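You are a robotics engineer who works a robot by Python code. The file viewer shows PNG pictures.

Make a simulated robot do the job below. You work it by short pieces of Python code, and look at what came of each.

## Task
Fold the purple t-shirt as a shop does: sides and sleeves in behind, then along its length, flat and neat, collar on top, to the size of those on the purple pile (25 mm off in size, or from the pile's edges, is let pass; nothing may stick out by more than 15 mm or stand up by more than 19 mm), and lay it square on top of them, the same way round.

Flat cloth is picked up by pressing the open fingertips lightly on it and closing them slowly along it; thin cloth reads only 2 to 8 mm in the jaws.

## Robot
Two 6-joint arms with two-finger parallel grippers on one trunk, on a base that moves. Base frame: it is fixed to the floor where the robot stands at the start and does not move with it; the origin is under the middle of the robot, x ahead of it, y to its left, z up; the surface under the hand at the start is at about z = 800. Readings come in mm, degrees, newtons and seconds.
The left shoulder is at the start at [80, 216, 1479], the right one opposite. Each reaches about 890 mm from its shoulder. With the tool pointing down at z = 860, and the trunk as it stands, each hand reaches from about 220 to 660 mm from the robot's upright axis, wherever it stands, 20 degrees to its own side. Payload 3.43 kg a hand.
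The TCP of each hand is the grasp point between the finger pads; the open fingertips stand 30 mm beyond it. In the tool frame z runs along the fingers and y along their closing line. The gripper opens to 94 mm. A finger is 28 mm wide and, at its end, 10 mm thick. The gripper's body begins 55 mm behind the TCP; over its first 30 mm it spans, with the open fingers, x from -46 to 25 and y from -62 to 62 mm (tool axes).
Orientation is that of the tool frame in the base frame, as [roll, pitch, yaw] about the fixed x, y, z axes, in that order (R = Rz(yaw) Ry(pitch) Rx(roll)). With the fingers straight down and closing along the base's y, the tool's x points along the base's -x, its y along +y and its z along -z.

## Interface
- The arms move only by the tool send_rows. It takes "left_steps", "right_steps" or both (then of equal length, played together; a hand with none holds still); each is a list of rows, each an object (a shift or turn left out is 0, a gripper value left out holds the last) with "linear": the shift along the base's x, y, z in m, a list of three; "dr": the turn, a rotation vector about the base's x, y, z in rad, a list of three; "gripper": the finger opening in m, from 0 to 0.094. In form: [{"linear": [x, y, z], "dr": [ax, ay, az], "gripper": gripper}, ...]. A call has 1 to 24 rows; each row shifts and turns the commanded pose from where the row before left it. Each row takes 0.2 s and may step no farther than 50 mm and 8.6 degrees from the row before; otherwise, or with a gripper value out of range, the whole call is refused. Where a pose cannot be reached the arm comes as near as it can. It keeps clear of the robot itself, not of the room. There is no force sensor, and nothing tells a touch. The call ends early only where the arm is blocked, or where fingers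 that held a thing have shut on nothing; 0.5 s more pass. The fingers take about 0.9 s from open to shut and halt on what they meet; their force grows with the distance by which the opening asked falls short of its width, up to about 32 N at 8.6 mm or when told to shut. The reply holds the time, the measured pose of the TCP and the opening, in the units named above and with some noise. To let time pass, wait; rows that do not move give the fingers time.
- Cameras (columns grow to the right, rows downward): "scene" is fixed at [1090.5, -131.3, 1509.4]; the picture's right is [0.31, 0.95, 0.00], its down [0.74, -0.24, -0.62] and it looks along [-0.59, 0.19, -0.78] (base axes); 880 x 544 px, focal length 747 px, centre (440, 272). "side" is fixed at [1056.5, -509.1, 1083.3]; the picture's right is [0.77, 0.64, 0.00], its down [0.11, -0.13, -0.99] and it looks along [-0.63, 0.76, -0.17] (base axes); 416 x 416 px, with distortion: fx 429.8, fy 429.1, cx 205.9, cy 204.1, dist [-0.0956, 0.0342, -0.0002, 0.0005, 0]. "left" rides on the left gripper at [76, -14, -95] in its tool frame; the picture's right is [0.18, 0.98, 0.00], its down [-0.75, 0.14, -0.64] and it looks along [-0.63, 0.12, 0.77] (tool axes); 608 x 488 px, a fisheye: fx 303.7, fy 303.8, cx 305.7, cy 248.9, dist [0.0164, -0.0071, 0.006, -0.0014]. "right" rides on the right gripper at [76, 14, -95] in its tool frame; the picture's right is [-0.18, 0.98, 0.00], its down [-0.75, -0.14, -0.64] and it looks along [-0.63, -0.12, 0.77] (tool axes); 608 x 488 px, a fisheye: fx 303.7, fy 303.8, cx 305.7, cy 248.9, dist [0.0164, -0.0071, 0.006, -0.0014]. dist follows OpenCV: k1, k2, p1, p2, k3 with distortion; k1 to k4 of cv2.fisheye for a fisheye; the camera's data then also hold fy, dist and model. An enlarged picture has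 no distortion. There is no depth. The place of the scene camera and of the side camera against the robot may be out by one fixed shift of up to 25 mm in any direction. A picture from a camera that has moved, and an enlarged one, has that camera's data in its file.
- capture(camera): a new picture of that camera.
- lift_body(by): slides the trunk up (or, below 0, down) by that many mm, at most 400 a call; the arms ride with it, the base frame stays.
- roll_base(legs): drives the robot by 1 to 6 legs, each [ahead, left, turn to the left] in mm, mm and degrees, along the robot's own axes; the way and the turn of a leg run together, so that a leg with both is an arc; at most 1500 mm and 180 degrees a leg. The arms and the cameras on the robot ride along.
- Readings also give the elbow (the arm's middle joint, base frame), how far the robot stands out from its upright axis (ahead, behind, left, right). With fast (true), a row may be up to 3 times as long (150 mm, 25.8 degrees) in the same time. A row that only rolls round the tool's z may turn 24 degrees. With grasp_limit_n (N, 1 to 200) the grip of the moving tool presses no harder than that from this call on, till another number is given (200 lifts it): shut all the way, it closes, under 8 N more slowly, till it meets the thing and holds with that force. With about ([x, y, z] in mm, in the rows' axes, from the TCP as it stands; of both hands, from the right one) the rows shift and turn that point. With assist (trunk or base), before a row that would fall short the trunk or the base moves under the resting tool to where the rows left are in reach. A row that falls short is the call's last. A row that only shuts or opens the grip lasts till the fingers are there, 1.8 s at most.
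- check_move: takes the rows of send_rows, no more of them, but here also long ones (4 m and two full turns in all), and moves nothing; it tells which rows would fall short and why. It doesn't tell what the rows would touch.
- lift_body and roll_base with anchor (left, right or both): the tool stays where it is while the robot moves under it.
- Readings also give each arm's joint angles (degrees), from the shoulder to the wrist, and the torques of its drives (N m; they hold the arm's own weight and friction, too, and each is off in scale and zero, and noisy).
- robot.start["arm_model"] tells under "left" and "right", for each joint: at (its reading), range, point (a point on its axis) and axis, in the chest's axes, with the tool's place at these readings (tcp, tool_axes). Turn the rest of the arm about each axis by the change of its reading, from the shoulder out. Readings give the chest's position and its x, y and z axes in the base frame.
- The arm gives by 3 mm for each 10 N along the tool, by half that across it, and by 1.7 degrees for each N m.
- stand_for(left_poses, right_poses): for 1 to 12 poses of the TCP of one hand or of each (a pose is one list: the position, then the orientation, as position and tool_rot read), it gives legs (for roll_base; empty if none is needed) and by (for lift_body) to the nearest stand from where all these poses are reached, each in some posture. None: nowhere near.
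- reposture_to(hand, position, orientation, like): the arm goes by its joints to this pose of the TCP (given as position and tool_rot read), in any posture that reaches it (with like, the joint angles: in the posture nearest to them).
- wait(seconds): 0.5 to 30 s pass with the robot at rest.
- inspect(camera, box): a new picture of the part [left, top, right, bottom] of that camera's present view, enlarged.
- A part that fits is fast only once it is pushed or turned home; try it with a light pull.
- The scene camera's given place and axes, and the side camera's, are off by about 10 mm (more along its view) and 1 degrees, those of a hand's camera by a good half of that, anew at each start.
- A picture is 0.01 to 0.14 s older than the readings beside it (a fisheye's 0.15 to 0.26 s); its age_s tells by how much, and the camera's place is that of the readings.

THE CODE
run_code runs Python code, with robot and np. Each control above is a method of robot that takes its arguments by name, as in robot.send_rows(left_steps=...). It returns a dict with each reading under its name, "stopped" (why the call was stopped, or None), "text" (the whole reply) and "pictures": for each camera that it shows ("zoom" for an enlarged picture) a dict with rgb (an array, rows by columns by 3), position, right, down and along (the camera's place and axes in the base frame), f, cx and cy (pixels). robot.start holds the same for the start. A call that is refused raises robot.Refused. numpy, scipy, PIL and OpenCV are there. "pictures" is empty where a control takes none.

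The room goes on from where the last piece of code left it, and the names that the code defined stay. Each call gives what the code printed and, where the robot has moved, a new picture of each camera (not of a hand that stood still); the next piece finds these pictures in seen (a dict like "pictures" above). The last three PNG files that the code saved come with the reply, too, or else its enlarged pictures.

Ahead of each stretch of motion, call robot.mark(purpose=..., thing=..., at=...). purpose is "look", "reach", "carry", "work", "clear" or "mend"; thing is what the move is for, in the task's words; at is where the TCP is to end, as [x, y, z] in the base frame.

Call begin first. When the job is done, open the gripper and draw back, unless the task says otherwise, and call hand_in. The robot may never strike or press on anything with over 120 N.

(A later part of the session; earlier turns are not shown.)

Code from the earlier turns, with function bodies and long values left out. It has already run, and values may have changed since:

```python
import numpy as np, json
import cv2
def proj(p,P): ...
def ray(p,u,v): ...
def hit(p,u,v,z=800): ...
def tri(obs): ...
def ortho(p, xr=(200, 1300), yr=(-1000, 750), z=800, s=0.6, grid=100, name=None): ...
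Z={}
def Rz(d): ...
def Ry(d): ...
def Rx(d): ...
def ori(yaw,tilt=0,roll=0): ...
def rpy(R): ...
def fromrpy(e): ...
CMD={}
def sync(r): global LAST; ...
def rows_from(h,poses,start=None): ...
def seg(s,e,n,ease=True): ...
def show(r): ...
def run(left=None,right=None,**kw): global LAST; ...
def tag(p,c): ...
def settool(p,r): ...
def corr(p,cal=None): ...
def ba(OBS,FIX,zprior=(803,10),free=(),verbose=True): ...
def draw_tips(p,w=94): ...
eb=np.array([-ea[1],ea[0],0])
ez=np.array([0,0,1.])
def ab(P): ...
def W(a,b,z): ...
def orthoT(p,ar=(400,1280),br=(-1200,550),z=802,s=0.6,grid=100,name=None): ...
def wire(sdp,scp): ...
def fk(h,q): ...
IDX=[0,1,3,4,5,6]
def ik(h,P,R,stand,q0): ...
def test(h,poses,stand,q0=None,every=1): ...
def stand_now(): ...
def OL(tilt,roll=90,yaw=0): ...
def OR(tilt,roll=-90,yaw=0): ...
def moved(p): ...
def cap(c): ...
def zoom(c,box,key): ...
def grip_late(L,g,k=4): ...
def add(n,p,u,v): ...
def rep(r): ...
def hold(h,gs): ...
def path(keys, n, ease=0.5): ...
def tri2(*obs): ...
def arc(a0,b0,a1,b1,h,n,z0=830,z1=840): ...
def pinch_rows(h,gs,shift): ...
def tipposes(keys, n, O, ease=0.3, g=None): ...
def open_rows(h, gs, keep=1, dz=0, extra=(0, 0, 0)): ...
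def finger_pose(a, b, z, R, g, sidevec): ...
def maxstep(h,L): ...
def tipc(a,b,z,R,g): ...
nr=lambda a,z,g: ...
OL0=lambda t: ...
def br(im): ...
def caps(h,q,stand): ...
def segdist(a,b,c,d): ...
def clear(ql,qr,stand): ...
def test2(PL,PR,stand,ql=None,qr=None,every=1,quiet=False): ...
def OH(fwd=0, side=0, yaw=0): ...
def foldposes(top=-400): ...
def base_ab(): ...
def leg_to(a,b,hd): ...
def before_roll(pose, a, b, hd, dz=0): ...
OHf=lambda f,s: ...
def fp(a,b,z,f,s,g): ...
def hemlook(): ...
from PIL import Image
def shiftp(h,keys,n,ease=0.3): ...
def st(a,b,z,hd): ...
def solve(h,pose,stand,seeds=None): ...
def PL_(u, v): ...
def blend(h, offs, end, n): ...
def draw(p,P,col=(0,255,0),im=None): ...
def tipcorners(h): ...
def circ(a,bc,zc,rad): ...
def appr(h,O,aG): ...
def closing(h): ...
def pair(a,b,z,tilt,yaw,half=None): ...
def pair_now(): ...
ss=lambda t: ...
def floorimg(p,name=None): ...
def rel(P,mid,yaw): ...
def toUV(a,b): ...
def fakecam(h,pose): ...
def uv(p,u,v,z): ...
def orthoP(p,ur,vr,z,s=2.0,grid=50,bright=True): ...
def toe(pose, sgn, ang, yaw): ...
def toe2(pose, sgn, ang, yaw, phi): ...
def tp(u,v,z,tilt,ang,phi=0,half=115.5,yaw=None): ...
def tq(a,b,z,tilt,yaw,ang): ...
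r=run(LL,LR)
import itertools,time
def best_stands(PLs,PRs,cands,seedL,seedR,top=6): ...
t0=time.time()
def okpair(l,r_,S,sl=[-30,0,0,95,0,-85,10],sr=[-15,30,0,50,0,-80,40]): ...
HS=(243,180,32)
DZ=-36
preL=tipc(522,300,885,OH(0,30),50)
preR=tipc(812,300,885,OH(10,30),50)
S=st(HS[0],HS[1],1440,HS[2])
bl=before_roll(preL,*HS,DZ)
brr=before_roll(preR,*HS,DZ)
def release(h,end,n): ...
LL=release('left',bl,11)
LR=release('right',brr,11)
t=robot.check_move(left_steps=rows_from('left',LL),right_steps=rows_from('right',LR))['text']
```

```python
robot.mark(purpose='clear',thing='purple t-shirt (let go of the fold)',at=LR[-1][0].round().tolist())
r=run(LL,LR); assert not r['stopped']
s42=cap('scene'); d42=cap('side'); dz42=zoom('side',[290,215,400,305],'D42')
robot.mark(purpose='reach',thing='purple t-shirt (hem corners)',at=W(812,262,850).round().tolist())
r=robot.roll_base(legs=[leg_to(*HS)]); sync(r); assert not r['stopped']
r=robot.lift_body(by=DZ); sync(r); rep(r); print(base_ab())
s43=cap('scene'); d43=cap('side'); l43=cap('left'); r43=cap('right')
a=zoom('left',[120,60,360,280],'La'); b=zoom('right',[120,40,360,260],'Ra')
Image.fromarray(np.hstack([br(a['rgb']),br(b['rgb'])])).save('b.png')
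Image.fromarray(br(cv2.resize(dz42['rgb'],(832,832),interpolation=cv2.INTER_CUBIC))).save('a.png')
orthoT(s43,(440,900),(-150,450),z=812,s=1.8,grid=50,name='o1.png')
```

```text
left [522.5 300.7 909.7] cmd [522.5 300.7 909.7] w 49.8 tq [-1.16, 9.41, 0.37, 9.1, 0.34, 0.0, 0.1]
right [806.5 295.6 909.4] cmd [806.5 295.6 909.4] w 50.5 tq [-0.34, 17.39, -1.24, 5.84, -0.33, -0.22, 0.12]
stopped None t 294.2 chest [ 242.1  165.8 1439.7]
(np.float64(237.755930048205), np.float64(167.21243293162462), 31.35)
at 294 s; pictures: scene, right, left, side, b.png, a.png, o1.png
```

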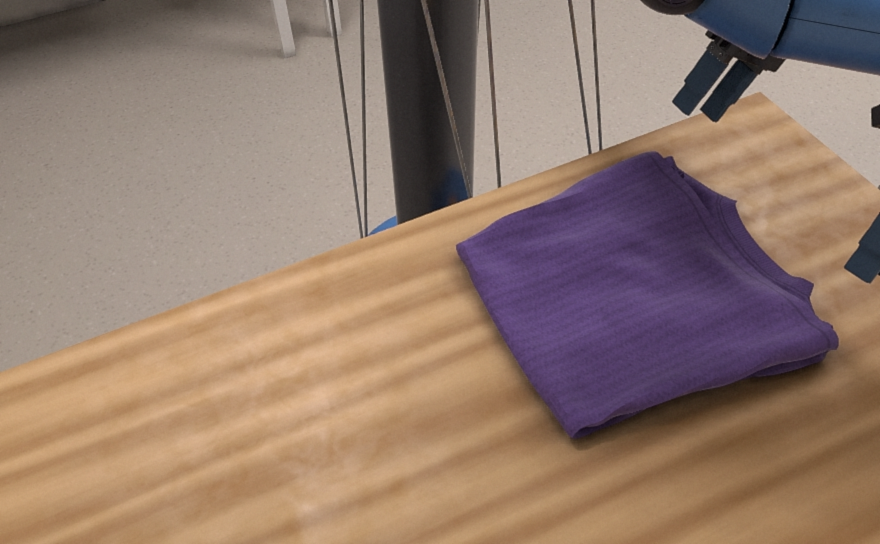

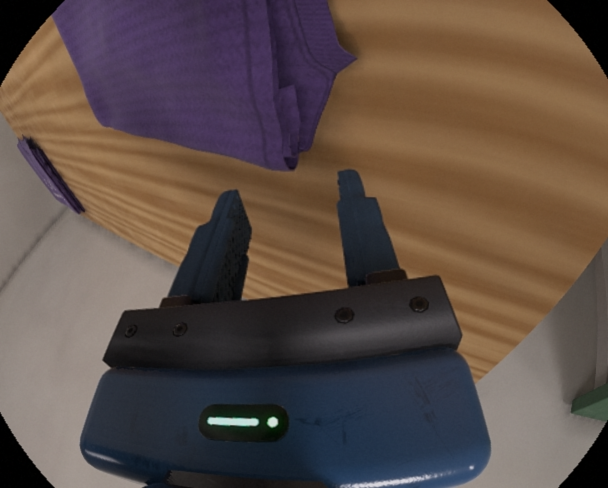

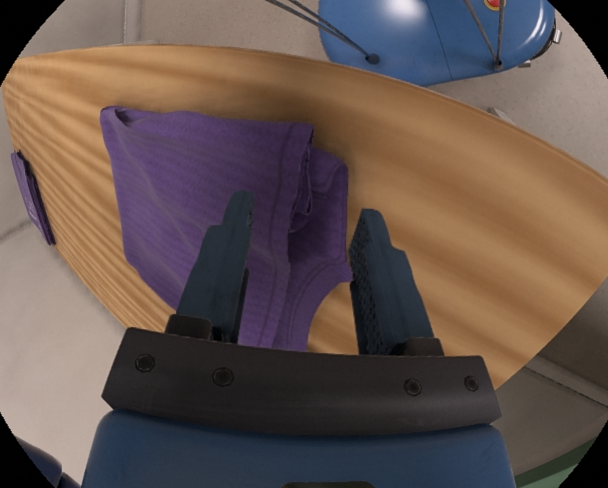

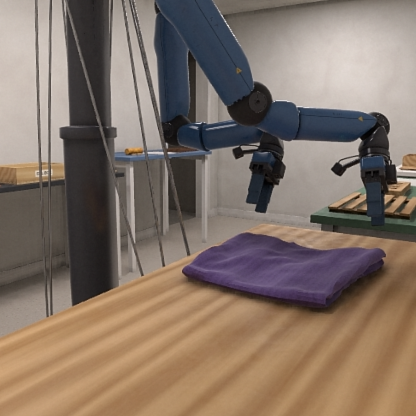

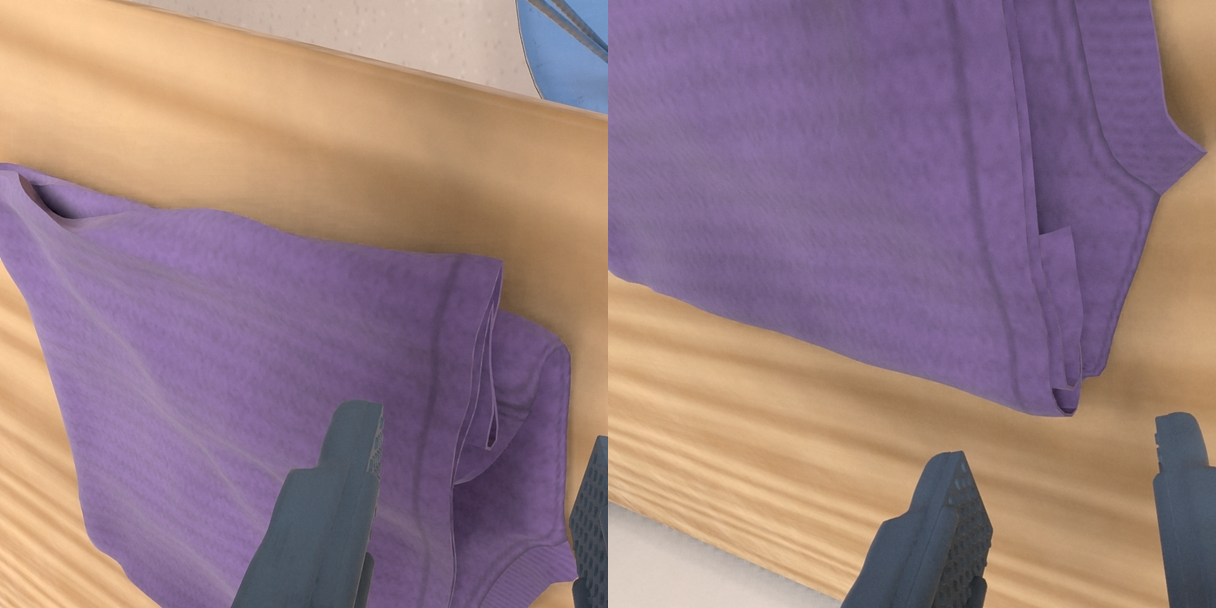

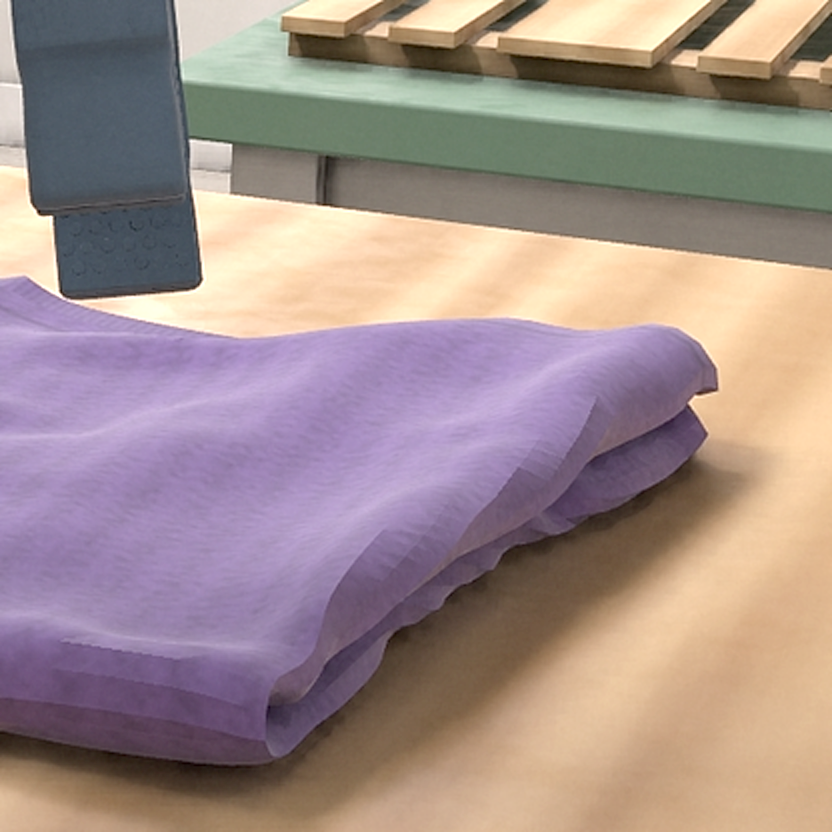

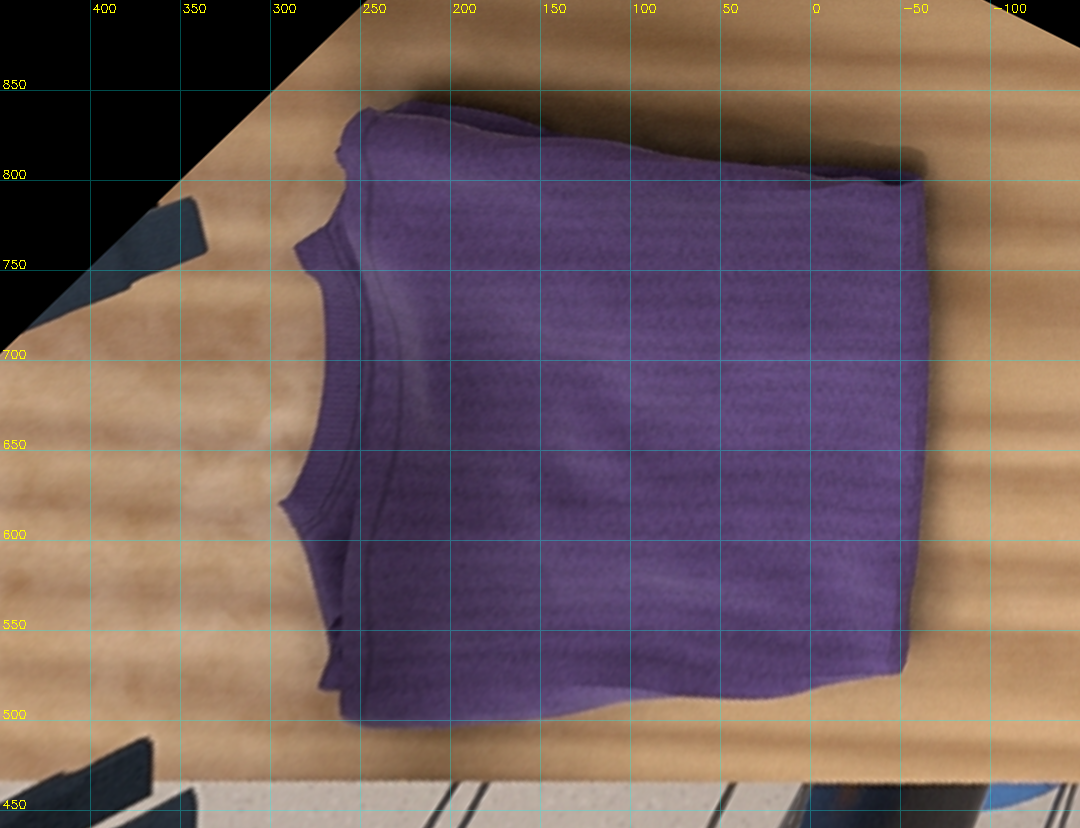

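```python
sa=zoom('scene',[625,135,715,205],'Sa'); sb=zoom('scene',[775,295,865,385],'Sb')
Image.fromarray(np.vstack([br(sa['rgb']),br(sb['rgb'])])).save('a.png')
a2=zoom('left',[265,105,365,245],'La2'); b2=zoom('right',[250,65,345,185],'Ra2')
Image.fromarray(np.hstack([br(a2['rgb']),br(b2['rgb'])])).save('b.png')
```

```text
at 294 s; pictures: a.png, b.png
```

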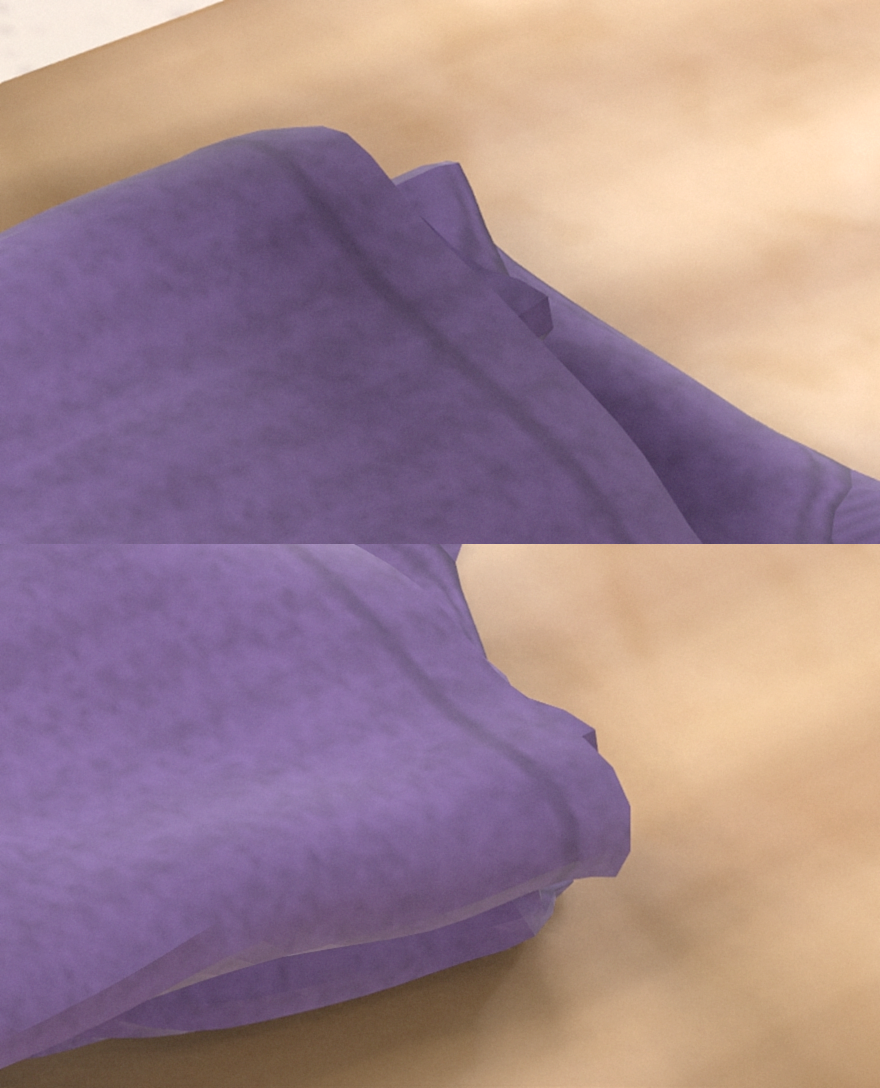

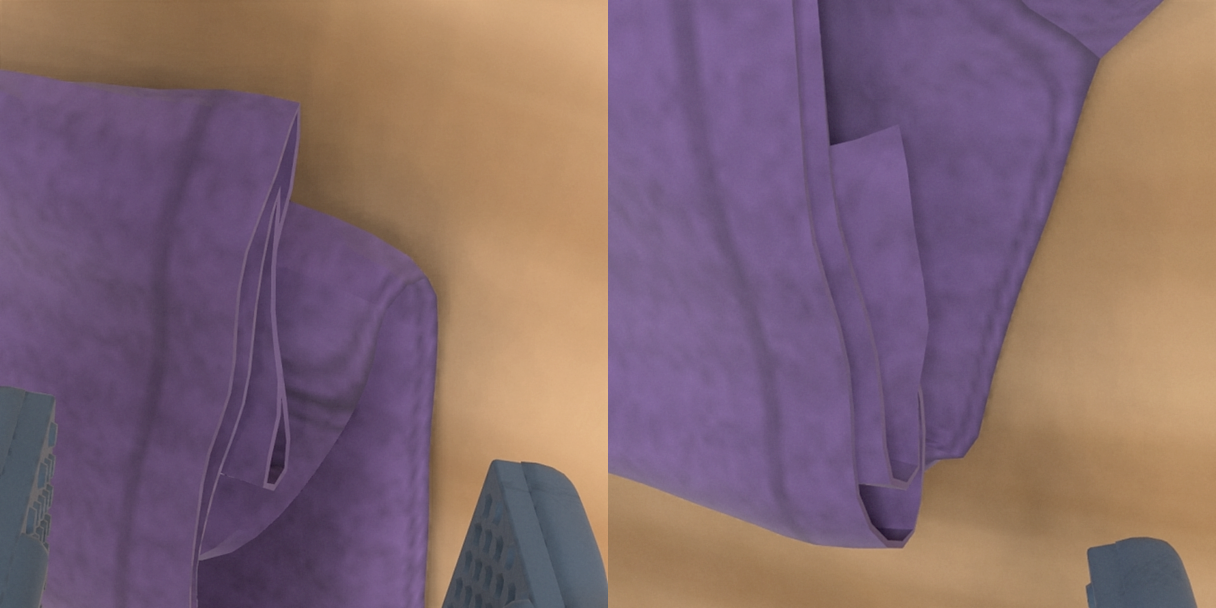

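```python
for nm,o1,o2 in[('L hem corner',(Z['La2'],298,102),(Z['Sa'],345,133)),('L shoulder',(Z['La2'],430,283),(Z['Sa'],458,163)),('L flap in',(Z['La2'],276,488),(Z['Sa'],551,330)),('L flap in b',(Z['La2'],276,488),(Z['Sa'],548,297)),
   ('R hem corner',(Z['Ra2'],292,546),(Z['Sb'],618,332)),('R shoulder',(Z['Ra2'],358,458),(Z['Sb'],553,356)),('R flap',(Z['Ra2'],322,330),(Z['Sb'],596,190)),('R tip',(r43,357,59),(s43,813,283)),('L tip',(l43,352,281),(s43,737,201))]:
    print(nm,tri2(o1,o2))
print('R hem side',tri2((Z['Ra2'],292,546),(Z['D42'],718/2,390/2)),'R sh side',tri2((Z['Ra2'],358,458),(Z['D42'],707/2,434/2)))
def hab(p,u,v,z): return ab(hit(corr(p),u,v,z))[:2].round().tolist()
for z in(815,825,835):
    print(z,'L top edge',[hab(Z['La2'],u,v,z) for u,v in[(298,102),(250,235),(232,390),(200,520)]],'R top edge',[hab(Z['Ra2'],u,v,z) for u,v in[(280,540),(248,470),(228,300),(195,100)]])
for z in(808,818): print(z,'L flap',[hab(Z['La2'],u,v,z) for u,v in[(298,150),(278,250),(290,440),(276,488)]],'L sh',[hab(Z['La2'],u,v,z) for u,v in[(290,202),(430,283),(432,500)]],'R flap',[hab(Z['Ra2'],u,v,z) for u,v in[(310,520),(322,330),(290,126)]],'R sh',[hab(Z['Ra2'],u,v,z) for u,v in[(358,458),(400,320),(490,60)]])
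```

```text
L hem corner (array([500.6, 253.7, 815.7]), [8.1, 8.1])
L shoulder (array([517.3, 275.4, 810.1]), [0.4, 0.4])
L flap in (array([562.3, 258.2, 817.5]), [0.3, 0.3])
L flap in b (array([559.1, 259.6, 821.5]), [0.3, 0.3])
R hem corner (array([845.1, 236.4, 822.9]), [0.1, 0.1])
R shoulder (array([838.5, 240.1, 802.3]), [1.1, 1.1])
R flap (array([812.8, 253.5, 818. ]), [8.4, 8.4])
R tip (array([761. , 292.3, 806.8]), [0.9, 0.9])
L tip (array([616.3, 303.3, 803. ]), [0.2, 0.2])
R hem side (array([844.9, 234.3, 819.8]), [2.2, 2.2]) R sh side (array([839.6, 241.2, 803. ]), [0.6, 0.6])
815 L top edge [[495.0, 248.0], [518.0, 243.0], [548.0, 244.0], [579.0, 242.0]] R top edge [[851.0, 227.0], [836.0, 225.0], [803.0, 231.0], [773.0, 235.0]]
825 L top edge [[492.0, 253.0], [514.0, 248.0], [542.0, 249.0], [571.0, 247.0]] R top edge [[842.0, 236.0], [828.0, 233.0], [797.0, 239.0], [769.0, 243.0]]
835 L top edge [[489.0, 258.0], [509.0, 253.0], [536.0, 254.0], [563.0, 252.0]] R top edge [[833.0, 244.0], [820.0, 242.0], [791.0, 247.0], [765.0, 251.0]]
808 L flap [[504.0, 246.0], [522.0, 246.0], [557.0, 255.0], [569.0, 254.0]] L sh [[513.0, 246.0], [518.0, 274.0], [557.0, 285.0]] R flap [[851.0, 230.0], [811.0, 243.0], [779.0, 245.0]] R sh [[835.0, 245.0], [808.0, 258.0], [771.0, 279.0]]
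818 L flap [[501.0, 251.0], [518.0, 250.0], [551.0, 259.0], [562.0, 258.0]] L sh [[509.0, 251.0], [514.0, 278.0], [550.0, 288.0]] R flap [[843.0, 238.0], [805.0, 250.0], [775.0, 252.0]] R sh [[828.0, 252.0], [802.0, 265.0], [768.0, 284.0]]
at 294 s; pictures: none, as the robot has not moved
```

```python
def fpp(a,b,z,f,s,g): return finger_pose(a,b,z,OH(f,s),g,eb)   # pad edge of the +b finger
def padedge(h,side):
    p,R,g=CMD[h]; y=R[:,1]*np.sign(R[:,1]@side); return ab(p+30*R[:,2]+y*g/2)
print(padedge('left',eb),padedge('right',eb))
pl=padedge('left',eb); pr=padedge('right',eb)
KL=path([[*pl,30],[515,272,835,34],[513,257,814,35],[513,242,812,35]],10,0.6); KR=path([[*pr,30],[822,268,835,34],[824,251,815.5,35],[824,231,814.5,35]],10,0.6)
LL=[fpp(*k[:3],0,k[3],50) for k in KL]; LR=[fpp(*k[:3],10,k[3],50) for k in KR]
LL=[(p,R,None) for p,R,g in LL]; LR=[(p,R,None) for p,R,g in LR]
print(maxstep('left',LL),maxstep('right',LR))
t=robot.check_move(left_steps=rows_from('left',LL),right_steps=rows_from('right',LR))['text']; print(t[:300]); assert t.startswith('every')
r=run(LL,LR); rep(r)
def look2(bl=[200,120,400,300],brx=[190,90,390,270]):
    a=zoom('left',bl,'La'); b=zoom('right',brx,'Ra')
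    Image.fromarray(np.hstack([br(a['rgb']),br(b['rgb'])])).save('b.png')
look2()
d=zoom('side',[340,215,410,290],'Dz'); Image.fromarray(br(cv2.resize(d['rgb'],(832,832),interpolation=cv2.INTER_CUBIC))).save('a.png')
```

```text
[522.37612802 307.14837587 871.18547084] [811.98189595 302.30593277 871.31583046]
(np.float64(12.1), np.float64(0.9)) (np.float64(13.2), np.float64(1.0))
every row is in reach
left [513.3 237.7 850.2] cmd [513.  238.7 850.9] w 50.2 tq [-1.17, 8.56, 0.93, 9.48, 0.48, -0.04, 0.1]
right [818.7 226.8 852.4] cmd [818.8 227.5 853. ] w 50.5 tq [-0.16, 15.4, -1.24, 6.07, -0.5, -0.36, 0.05]
stopped None t 297.3 chest [ 242.6  166.  1439.6]
at 297 s; pictures: scene, right, left, side, b.png, a.png
```

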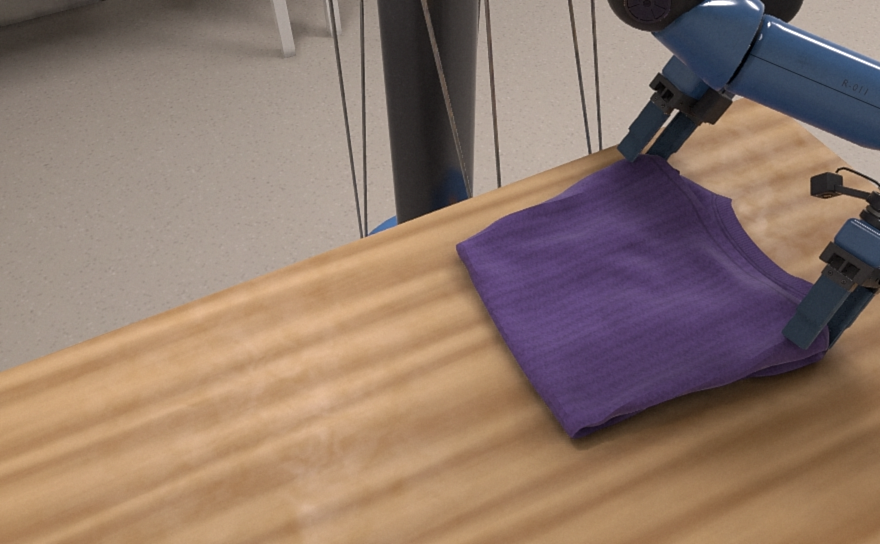

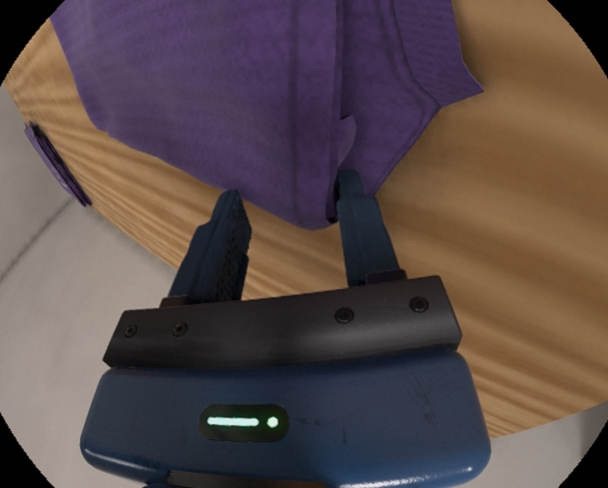

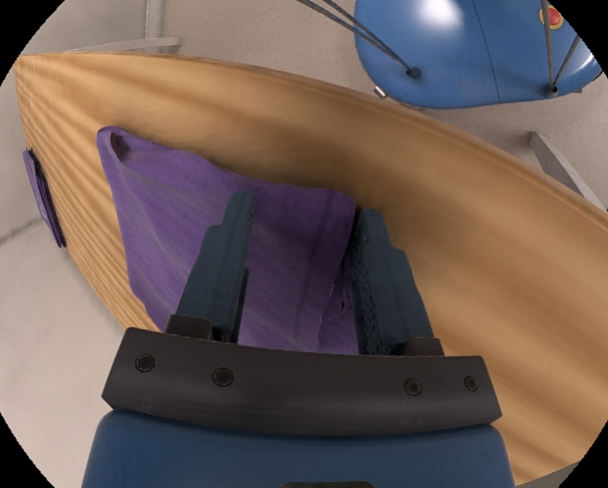

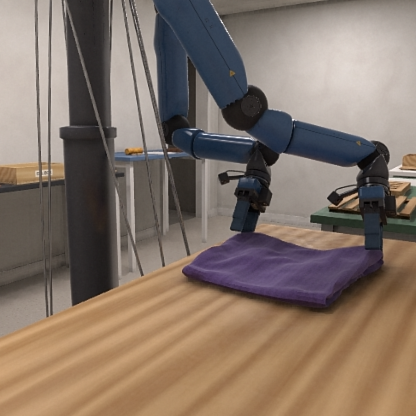

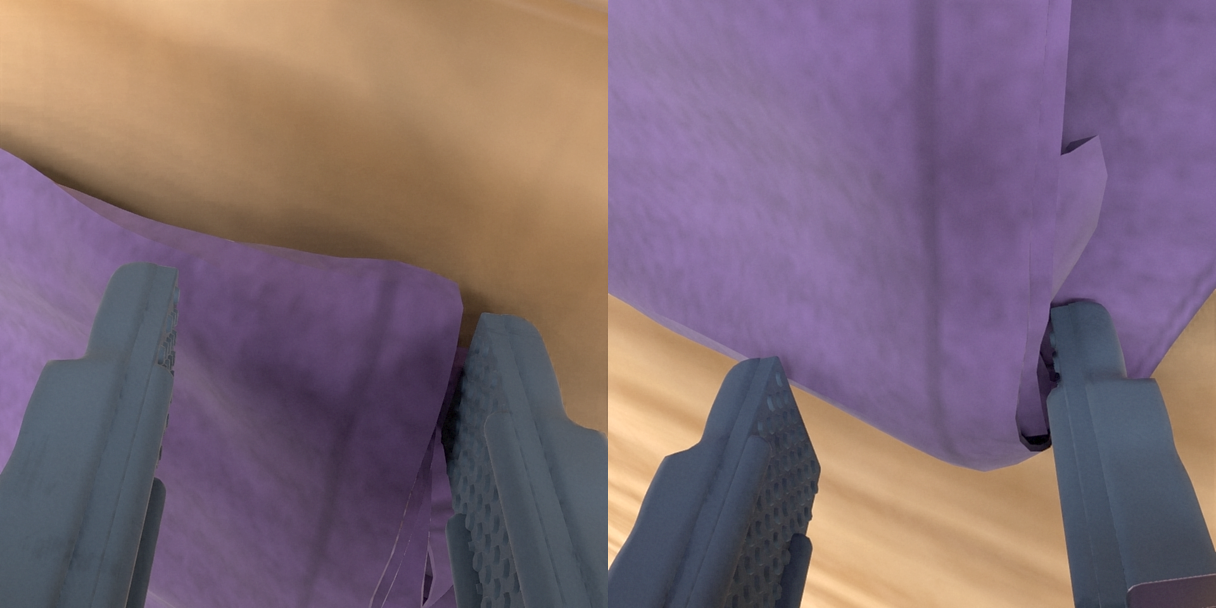

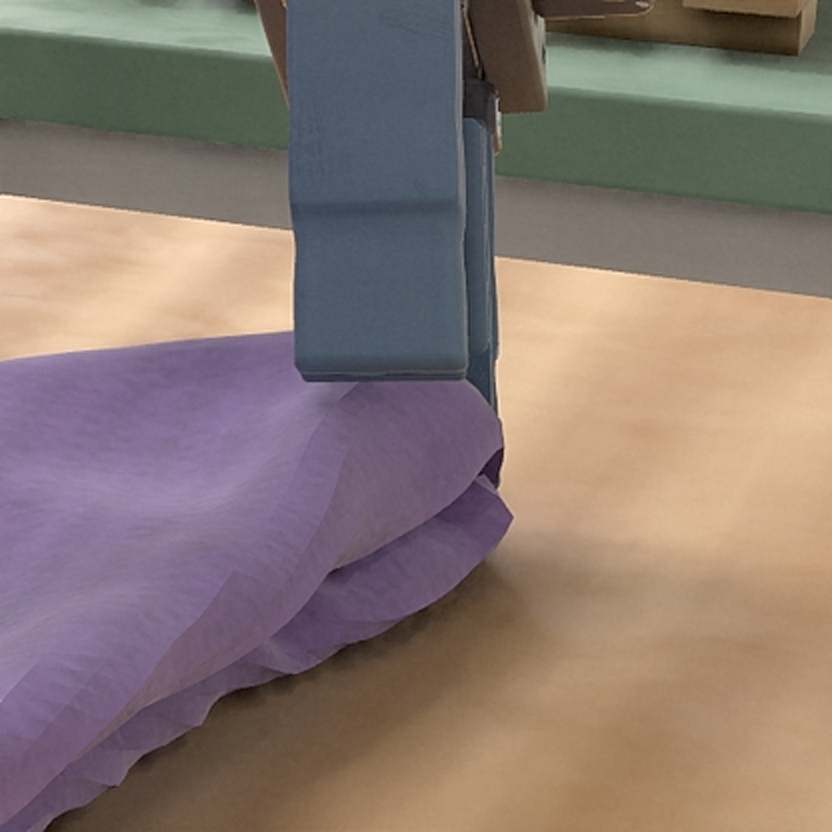

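```python
def closing2(h,g0,gend,up=3,n=6):
    p,R,_=CMD[h]; y=R[:,1]*np.sign(R[:,1][2]); tot=(g0-gend)/2
    gs=list(np.linspace(g0,11,n)[1:])+[0,None,None]; fr=np.clip((np.arange(len(gs))+0.15)/(len(gs)-2),0,1)
    return [(p-y*tot*f+ez*up*min(1,(i+1)/2),R,g) for i,(g,f) in enumerate(zip(gs,fr))]
LL=closing2('left',50,6); LR=closing2('right',50,6); print([x[2] for x in LL])
r=run(LL,LR); rep(r)
look2()
d=zoom('side',[340,215,410,290],'Dz'); Image.fromarray(br(cv2.resize(d['rgb'],(832,832),interpolation=cv2.INTER_CUBIC))).save('a.png')
sa=zoom('scene',[610,120,730,220],'Sa'); sb=zoom('scene',[755,285,875,395],'Sb')
Image.fromarray(np.vstack([br(sa['rgb']),br(sb['rgb'])])).save('c.png')
```

```text
[np.float64(42.2), np.float64(34.4), np.float64(26.6), np.float64(18.8), np.float64(11.0), 0, None, None]
left [512.3 255.7 840.7] cmd [513.  256.7 841.3] w 4.9 tq [-1.63, 8.18, 0.88, 9.28, 0.4, -0.01, 0.16]
right [818.9 244.9 843.4] cmd [818.8 245.5 843.4] w 5.3 tq [-0.65, 17.06, -1.23, 5.57, -0.47, -0.21, 0.12]
stopped None t 299.6 chest [ 242.5  165.9 1439.6]
at 300 s; pictures: scene, right, left, side, b.png, a.png, c.png
```

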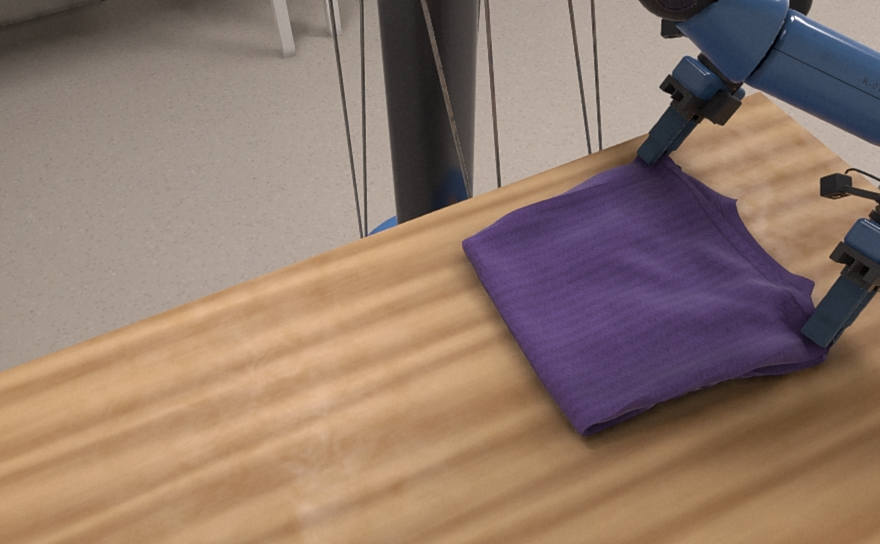

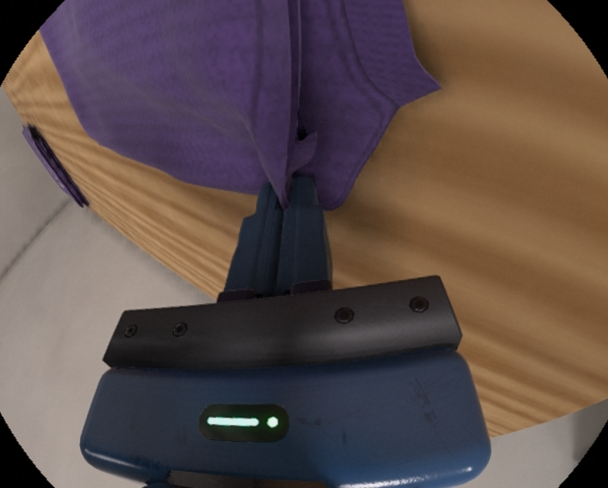

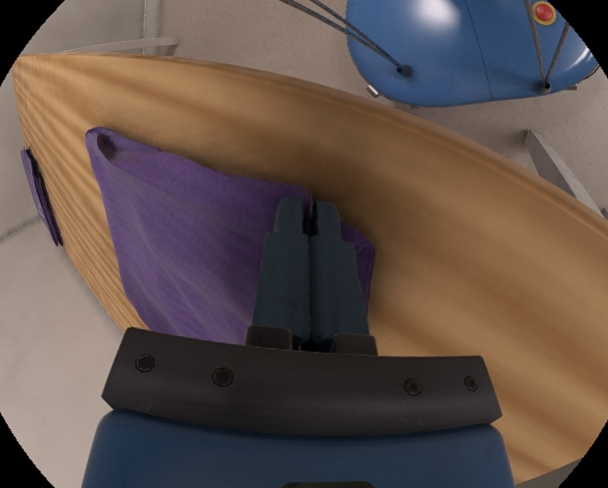

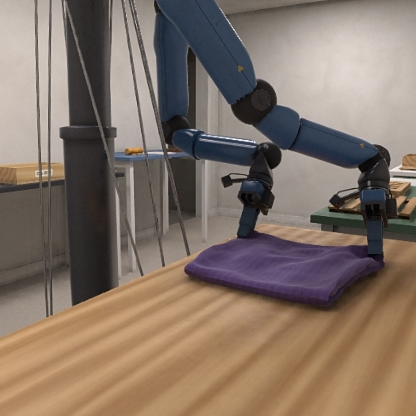

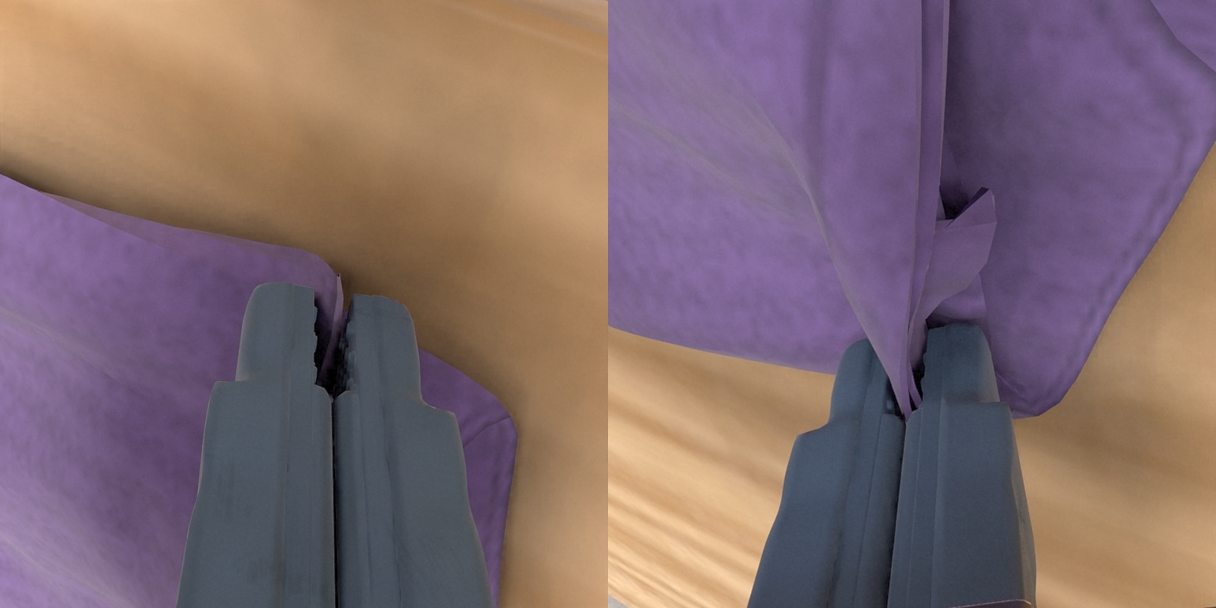

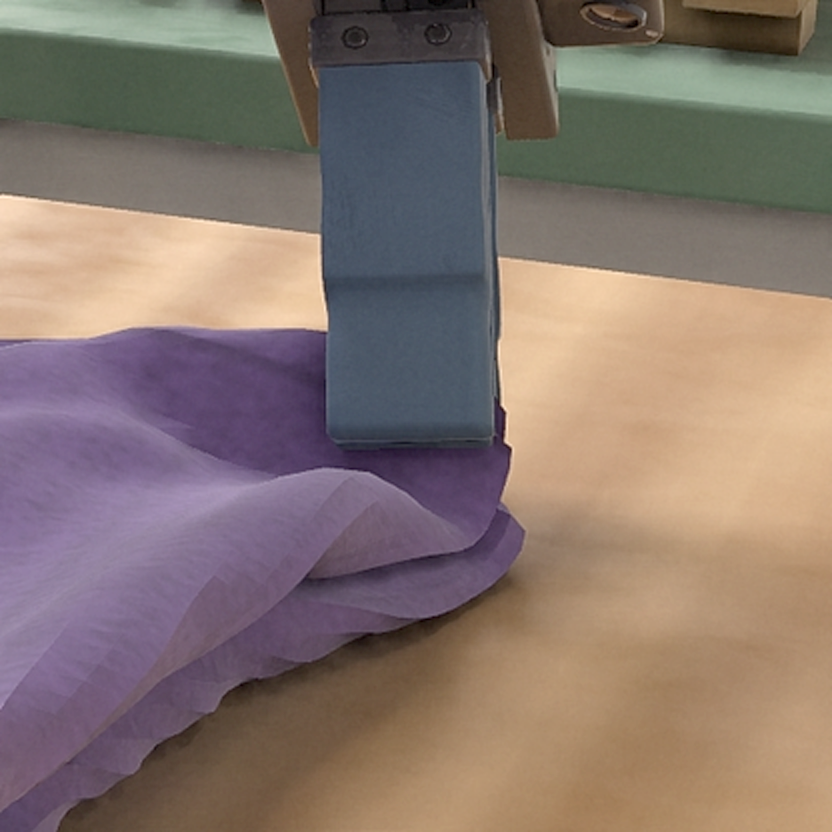

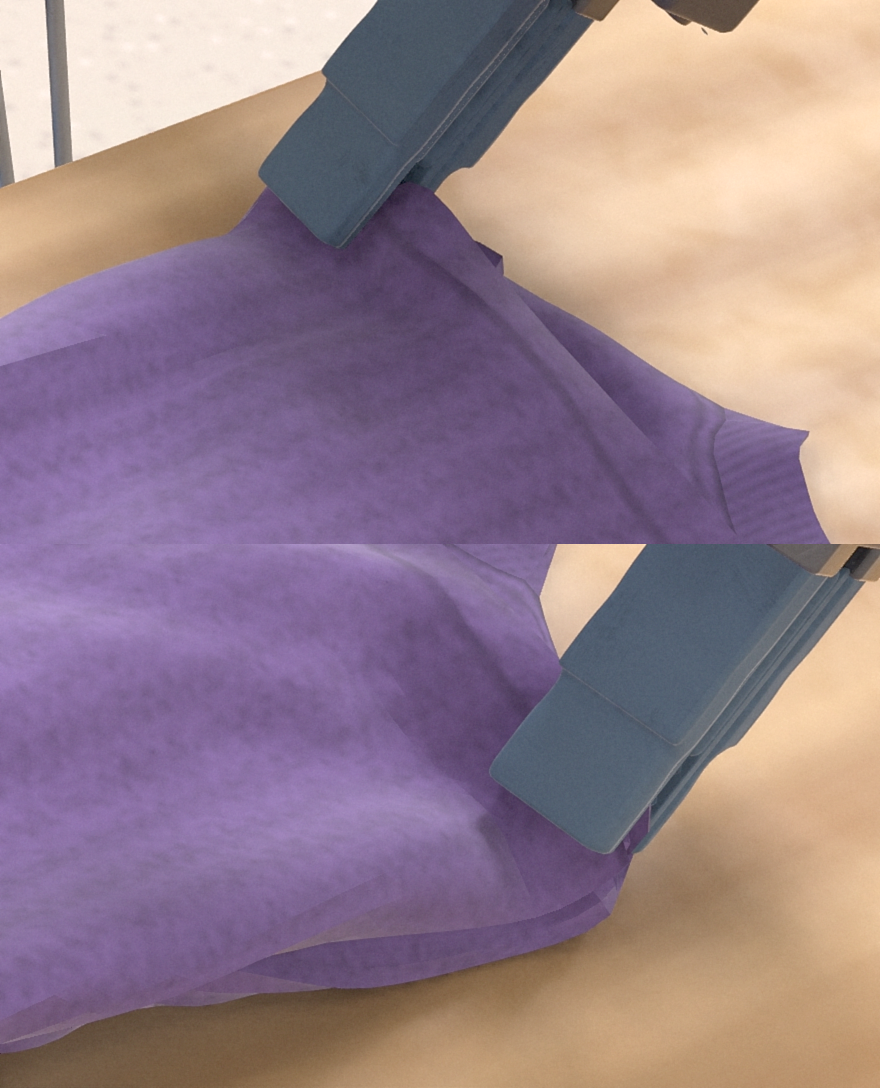

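```python
def tipnow(h): return ab(CMD[h][0]+30*CMD[h][1][:,2])
tl,tr=tipnow('left'),tipnow('right'); print(tl,tr)
AL,AR=513.5,822.5
LL=tipposes([[*tl,0,35],[AL,tl[1]-3,865,2,28],[AL,222,950,6,16]],8,OH); LR=tipposes([[*tr,10,35],[AR,tr[1]-2,867,10,28],[AR,214,950,12,16]],8,OH)
o,ql,qr=test2(LL,LR,stand_now(),every=3)
x,y,h=base_ab()
for db in(-100,-200,-260):
    o,_,_=test2(LL[-1:],LR[-1:],st(243,y+db,1439.6,h),ql,qr)
t=robot.check_move(left_steps=rows_from('left',LL),right_steps=rows_from('right',LR))['text']; print(t[:300]); assert t.startswith('every')
robot.mark(purpose='mend',thing='purple t-shirt (open the length fold)',at=W(822,-400,842).round().tolist())
r=run(LL,LR); rep(r)
```

```text
[513.         239.54254387 816.72072931] [824.         228.54254387 819.22072931]
[513. 256. 849.] [818. 245. 851.] err 0.0 0.0 [-35.  -6.  92.  34. -85.   1.] [-12.  26.  50. -31. -93.  43.] clear (97, 84, 57)
[512. 251. 891.] [817. 240. 893.] err 0.0 0.0 [-40.  -7. 103.  27. -90.  10.] [-10.  20.  69. -28. -99.  36.] clear (75, 79, 108)
[511. 236. 958.] [817. 227. 958.] err 0.0 0.0 [-48.  -6. 117.  17. -99.  22.] [  -6.   15.   91.  -23. -106.   29.] clear (32, 64, 185)
[510. 230. 979.] [816. 222. 978.] err 0.0 0.0 [ -51.   -5.  120.   13. -103.   25.] [  -5.   14.   96.  -21. -108.   27.] clear (22, 59, 208)
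[510. 230. 979.] [816. 222. 978.] err 0.0 0.0 [ -33.   -8.  123.   17. -107.    8.] [ -14.   24.   81.  -21. -107.   38.] clear (68, 86, 208)
[510. 230. 979.] [816. 222. 978.] err 0.0 0.0 [ -13.   -6.  120.   19. -113.  -10.] [ -21.   38.   57.  -20. -100.   48.] clear (111, 92, 208)
[510. 230. 979.] [816. 222. 978.] err 1.4 0.0 [  -3.   -2.  117.   19. -115.  -19.] [-24.  53.  29. -19. -89.  56.] clear (136, 99, 208)
every row is in reach
left [510.2 229.6 978.5] cmd [510.4 230.2 978.7] w 4.9 tq [-2.09, 9.25, 0.75, 9.38, 0.14, 0.03, 0.2]
right [815.9 221.6 977.3] cmd [816.3 222.1 978.2] w 4.9 tq [-0.71, 14.1, -1.25, 6.25, -0.28, 0.13, 0.12]
stopped None t 302.2 chest [ 242.8  166.2 1439.6]
at 302 s; pictures: scene, right, left, side
```

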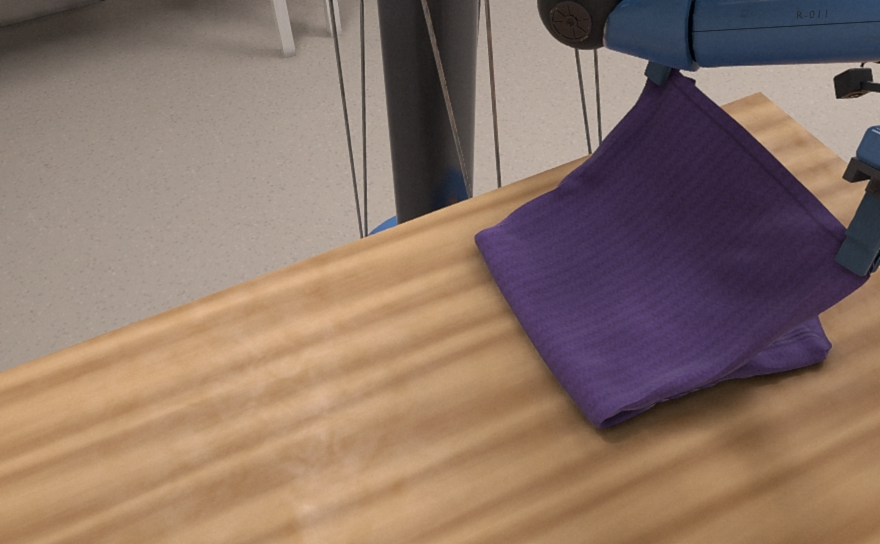

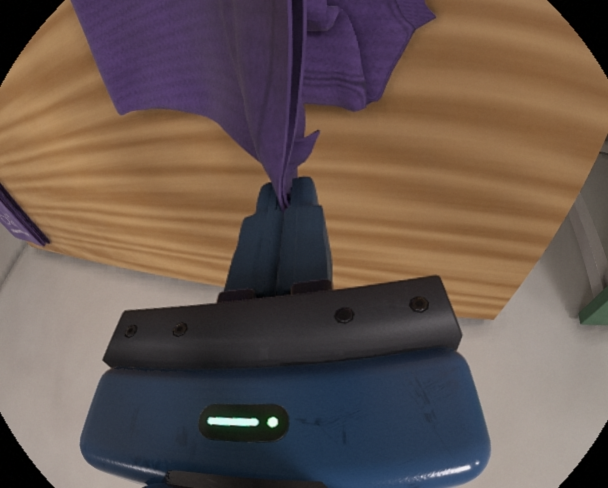

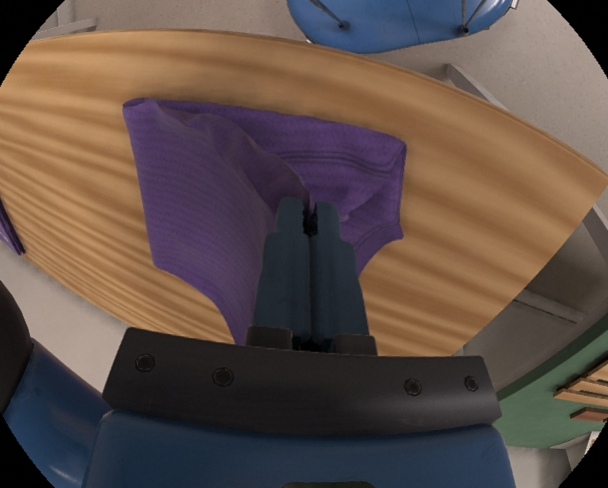

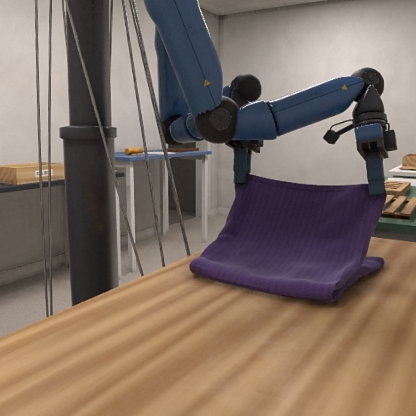

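```python
x,y,h=base_ab(); yb=y-225
for rel_,s_ in((276,0),(255,-15),(240,-25),(235,-30)):
    o,_,_=test2([tipc(AL,yb+rel_,815 if s_<-20 else 880,OH(0,s_),8)],[tipc(AR,yb+rel_-8,815 if s_<-20 else 880,OH(10,s_),8)],st(243,yb,1439.6,h))
o,_,_=test2(LL[-1:],LR[-1:],st(243,yb,1439.6,h))
```

```text
[514. 218. 910.] [817. 210. 910.] err 0.0 0.0 [ -22.   -6.  109.    0. -104.   -9.] [-18.  33.  56.  -8. -82.  50.] clear (100, 92, 154)
[514. 189. 909.] [817. 182. 909.] err 0.0 0.0 [ -37.   -6.  108.  -15. -103.    2.] [-11.  22.  73.   4. -77.  44.] clear (79, 82, 140)
[513. 170. 842.] [817. 162. 842.] err 0.0 0.0 [-46.  -4.  92. -24. -95.  15.] [ -6.  17.  65.  15. -59.  35.] clear (68, 68, 62)
[514. 162. 841.] [817. 154. 841.] err 0.0 0.0 [-50.  -3.  89. -28. -96.  18.] [ -4.  15.  66.  21. -57.  30.] clear (61, 61, 54)
[510. 230. 979.] [816. 222. 978.] err 0.0 0.0 [  -9.   -4.  119.   19. -114.  -14.] [-22.  43.  48. -19. -97.  51.] clear (124, 94, 208)
at 302 s; pictures: none, as the robot has not moved
```

```python
r=robot.roll_base(legs=[leg_to(242,y-220,h)],anchor='both'); sync(r); print(r['stopped'],base_ab(),tipnow('left').round(),tipnow('right').round())
assert not r['stopped']
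x,y,h=base_ab(); db=-310-(tipnow('left')[1]+tipnow('right')[1])/2
r=robot.roll_base(legs=[leg_to(x,y+db,h)]); sync(r); print(r['stopped'],base_ab(),tipnow('left').round(),tipnow('right').round()); rep(r)
```

```text
None (np.float64(244.3975886985168), np.float64(-52.727873448021825), 31.449999999999996) [511. 223. 950.] [820. 216. 950.]
None (np.float64(249.73995111554964), np.float64(-591.0588860822608), 31.65) [ 511. -314.  950.] [ 820. -319.  950.]
left [ 507.9 -306.   978.9] cmd [ 507.9 -306.   978.9] w 4.9 tq [-1.31, 9.55, 0.67, 9.23, 0.18, -0.02, 0.16]
right [ 813.9 -311.4  978.5] cmd [ 813.9 -311.4  978.5] w 4.9 tq [-0.51, 21.24, -1.19, 6.52, -0.24, -0.12, 0.08]
stopped None t 311.3 chest [ 246.5 -591.8 1439.6]
at 311 s; pictures: scene, right, left, side
```

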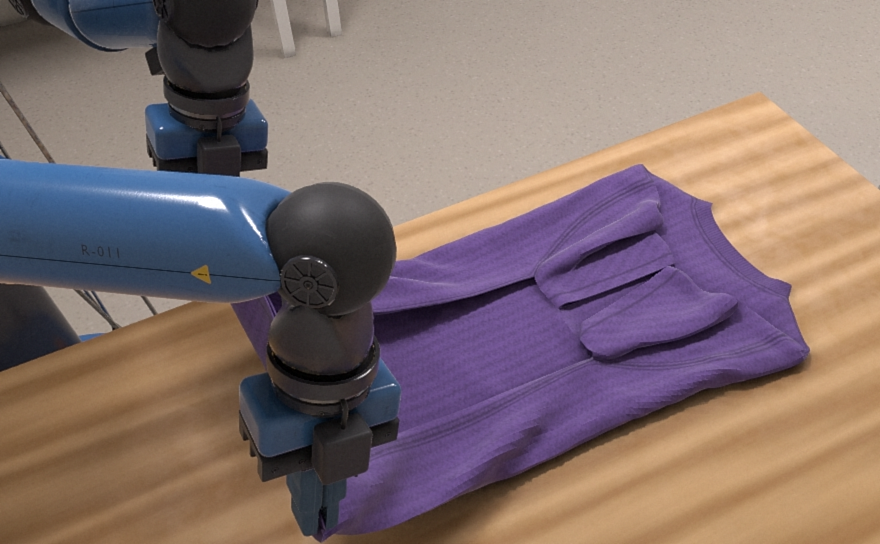

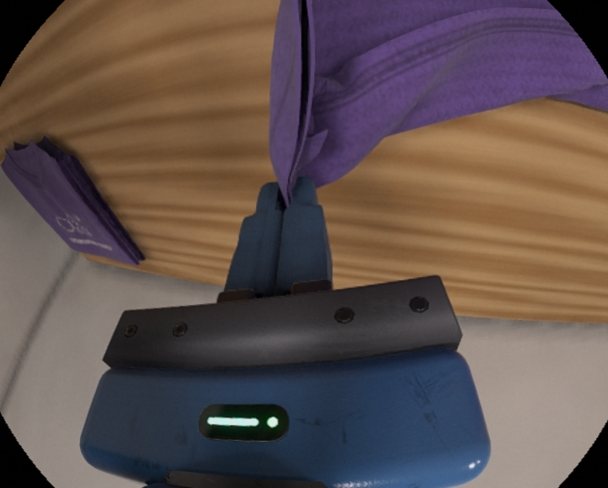

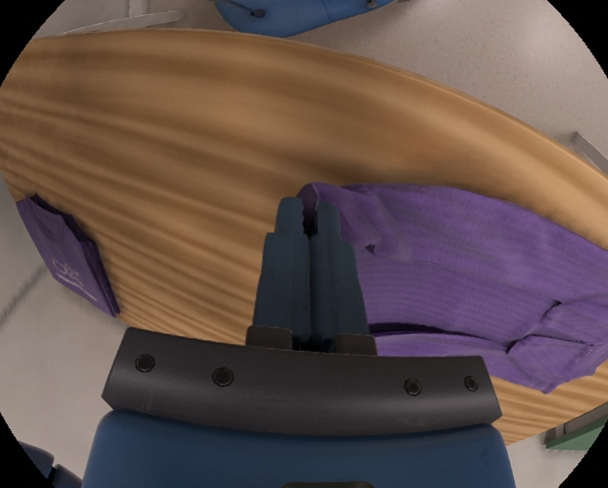

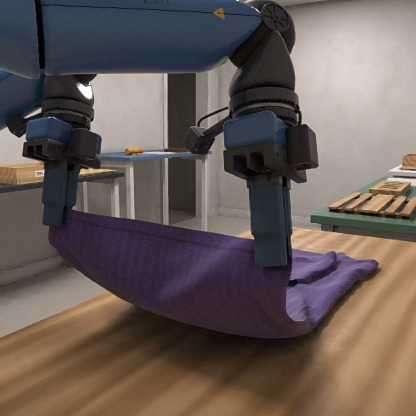

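```python
tl,tr=tipnow('left'),tipnow('right')
LL=tipposes([[*tl,6,16],[tl[0]+1,tl[1]-22,895,3,-6],[tl[0]+3,tl[1]-42,845,0,-22],[tl[0]+3,tl[1]-50,818,0,-30]],12,OH)
LR=tipposes([[*tr,12,16],[tr[0]+1,tr[1]-22,895,11,-6],[tr[0]+3,tr[1]-42,845,10,-22],[tr[0]+3,tr[1]-50,820,10,-30]],12,OH)
print(maxstep('left',LL)); o,ql,qr=test2(LL,LR,stand_now(),every=4)
t=robot.check_move(left_steps=rows_from('left',LL),right_steps=rows_from('right',LR))['text']; print(t[:300]); assert t.startswith('every')
r=run(LL,LR); rep(r)
s44=cap('scene'); d44=cap('side'); l44=cap('left'); r44=cap('right')
orthoT(s44,(440,900),(-420,330),z=806,s=1.6,grid=50,name='o1.png')
z=zoom('scene',[500,140,830,420],'Sz'); Image.fromarray(br(z['rgb'])).save('a.png')
```

```text
(np.float64(18.6), np.float64(5.5))
[ 508. -313.  968.] [ 814. -318.  968.] err 0.0 0.0 [ -14.   -6.  120.   13. -111.  -12.] [-21.  38.  57. -16. -96.  50.] clear (121, 91, 203)
[ 511. -346.  913.] [ 816. -351.  912.] err 0.0 0.0 [ -34.   -8.  112.  -10. -102.    0.] [-13.  23.  72.  -1. -80.  46.] clear (89, 84, 148)
[ 514. -373.  861.] [ 818. -378.  861.] err 0.0 0.0 [-48.  -5.  96. -24. -98.  15.] [ -6.  15.  71.  15. -63.  35.] clear (61, 65, 80)
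[ 514. -379.  844.] [ 818. -384.  846.] err 0.0 0.0 [-52.  -3.  90. -28. -97.  19.] [ -3.  14.  69.  21. -58.  30.] clear (57, 57, 57)
every row is in reach
left [ 513.4 -377.5  843.6] cmd [ 514.  -379.1  844. ] w 4.6 tq [-1.16, 9.51, 0.65, 9.15, -0.46, -0.31, 0.13]
right [ 817.7 -383.2  845.2] cmd [ 818.  -384.1  845.6] w 4.6 tq [-0.34, 14.38, -1.21, 6.88, 0.55, 0.36, 0.09]
stopped None t 315.8 chest [ 246.4 -589.4 1439.7]
at 316 s; pictures: scene, right, left, side, o1.png, a.png
```

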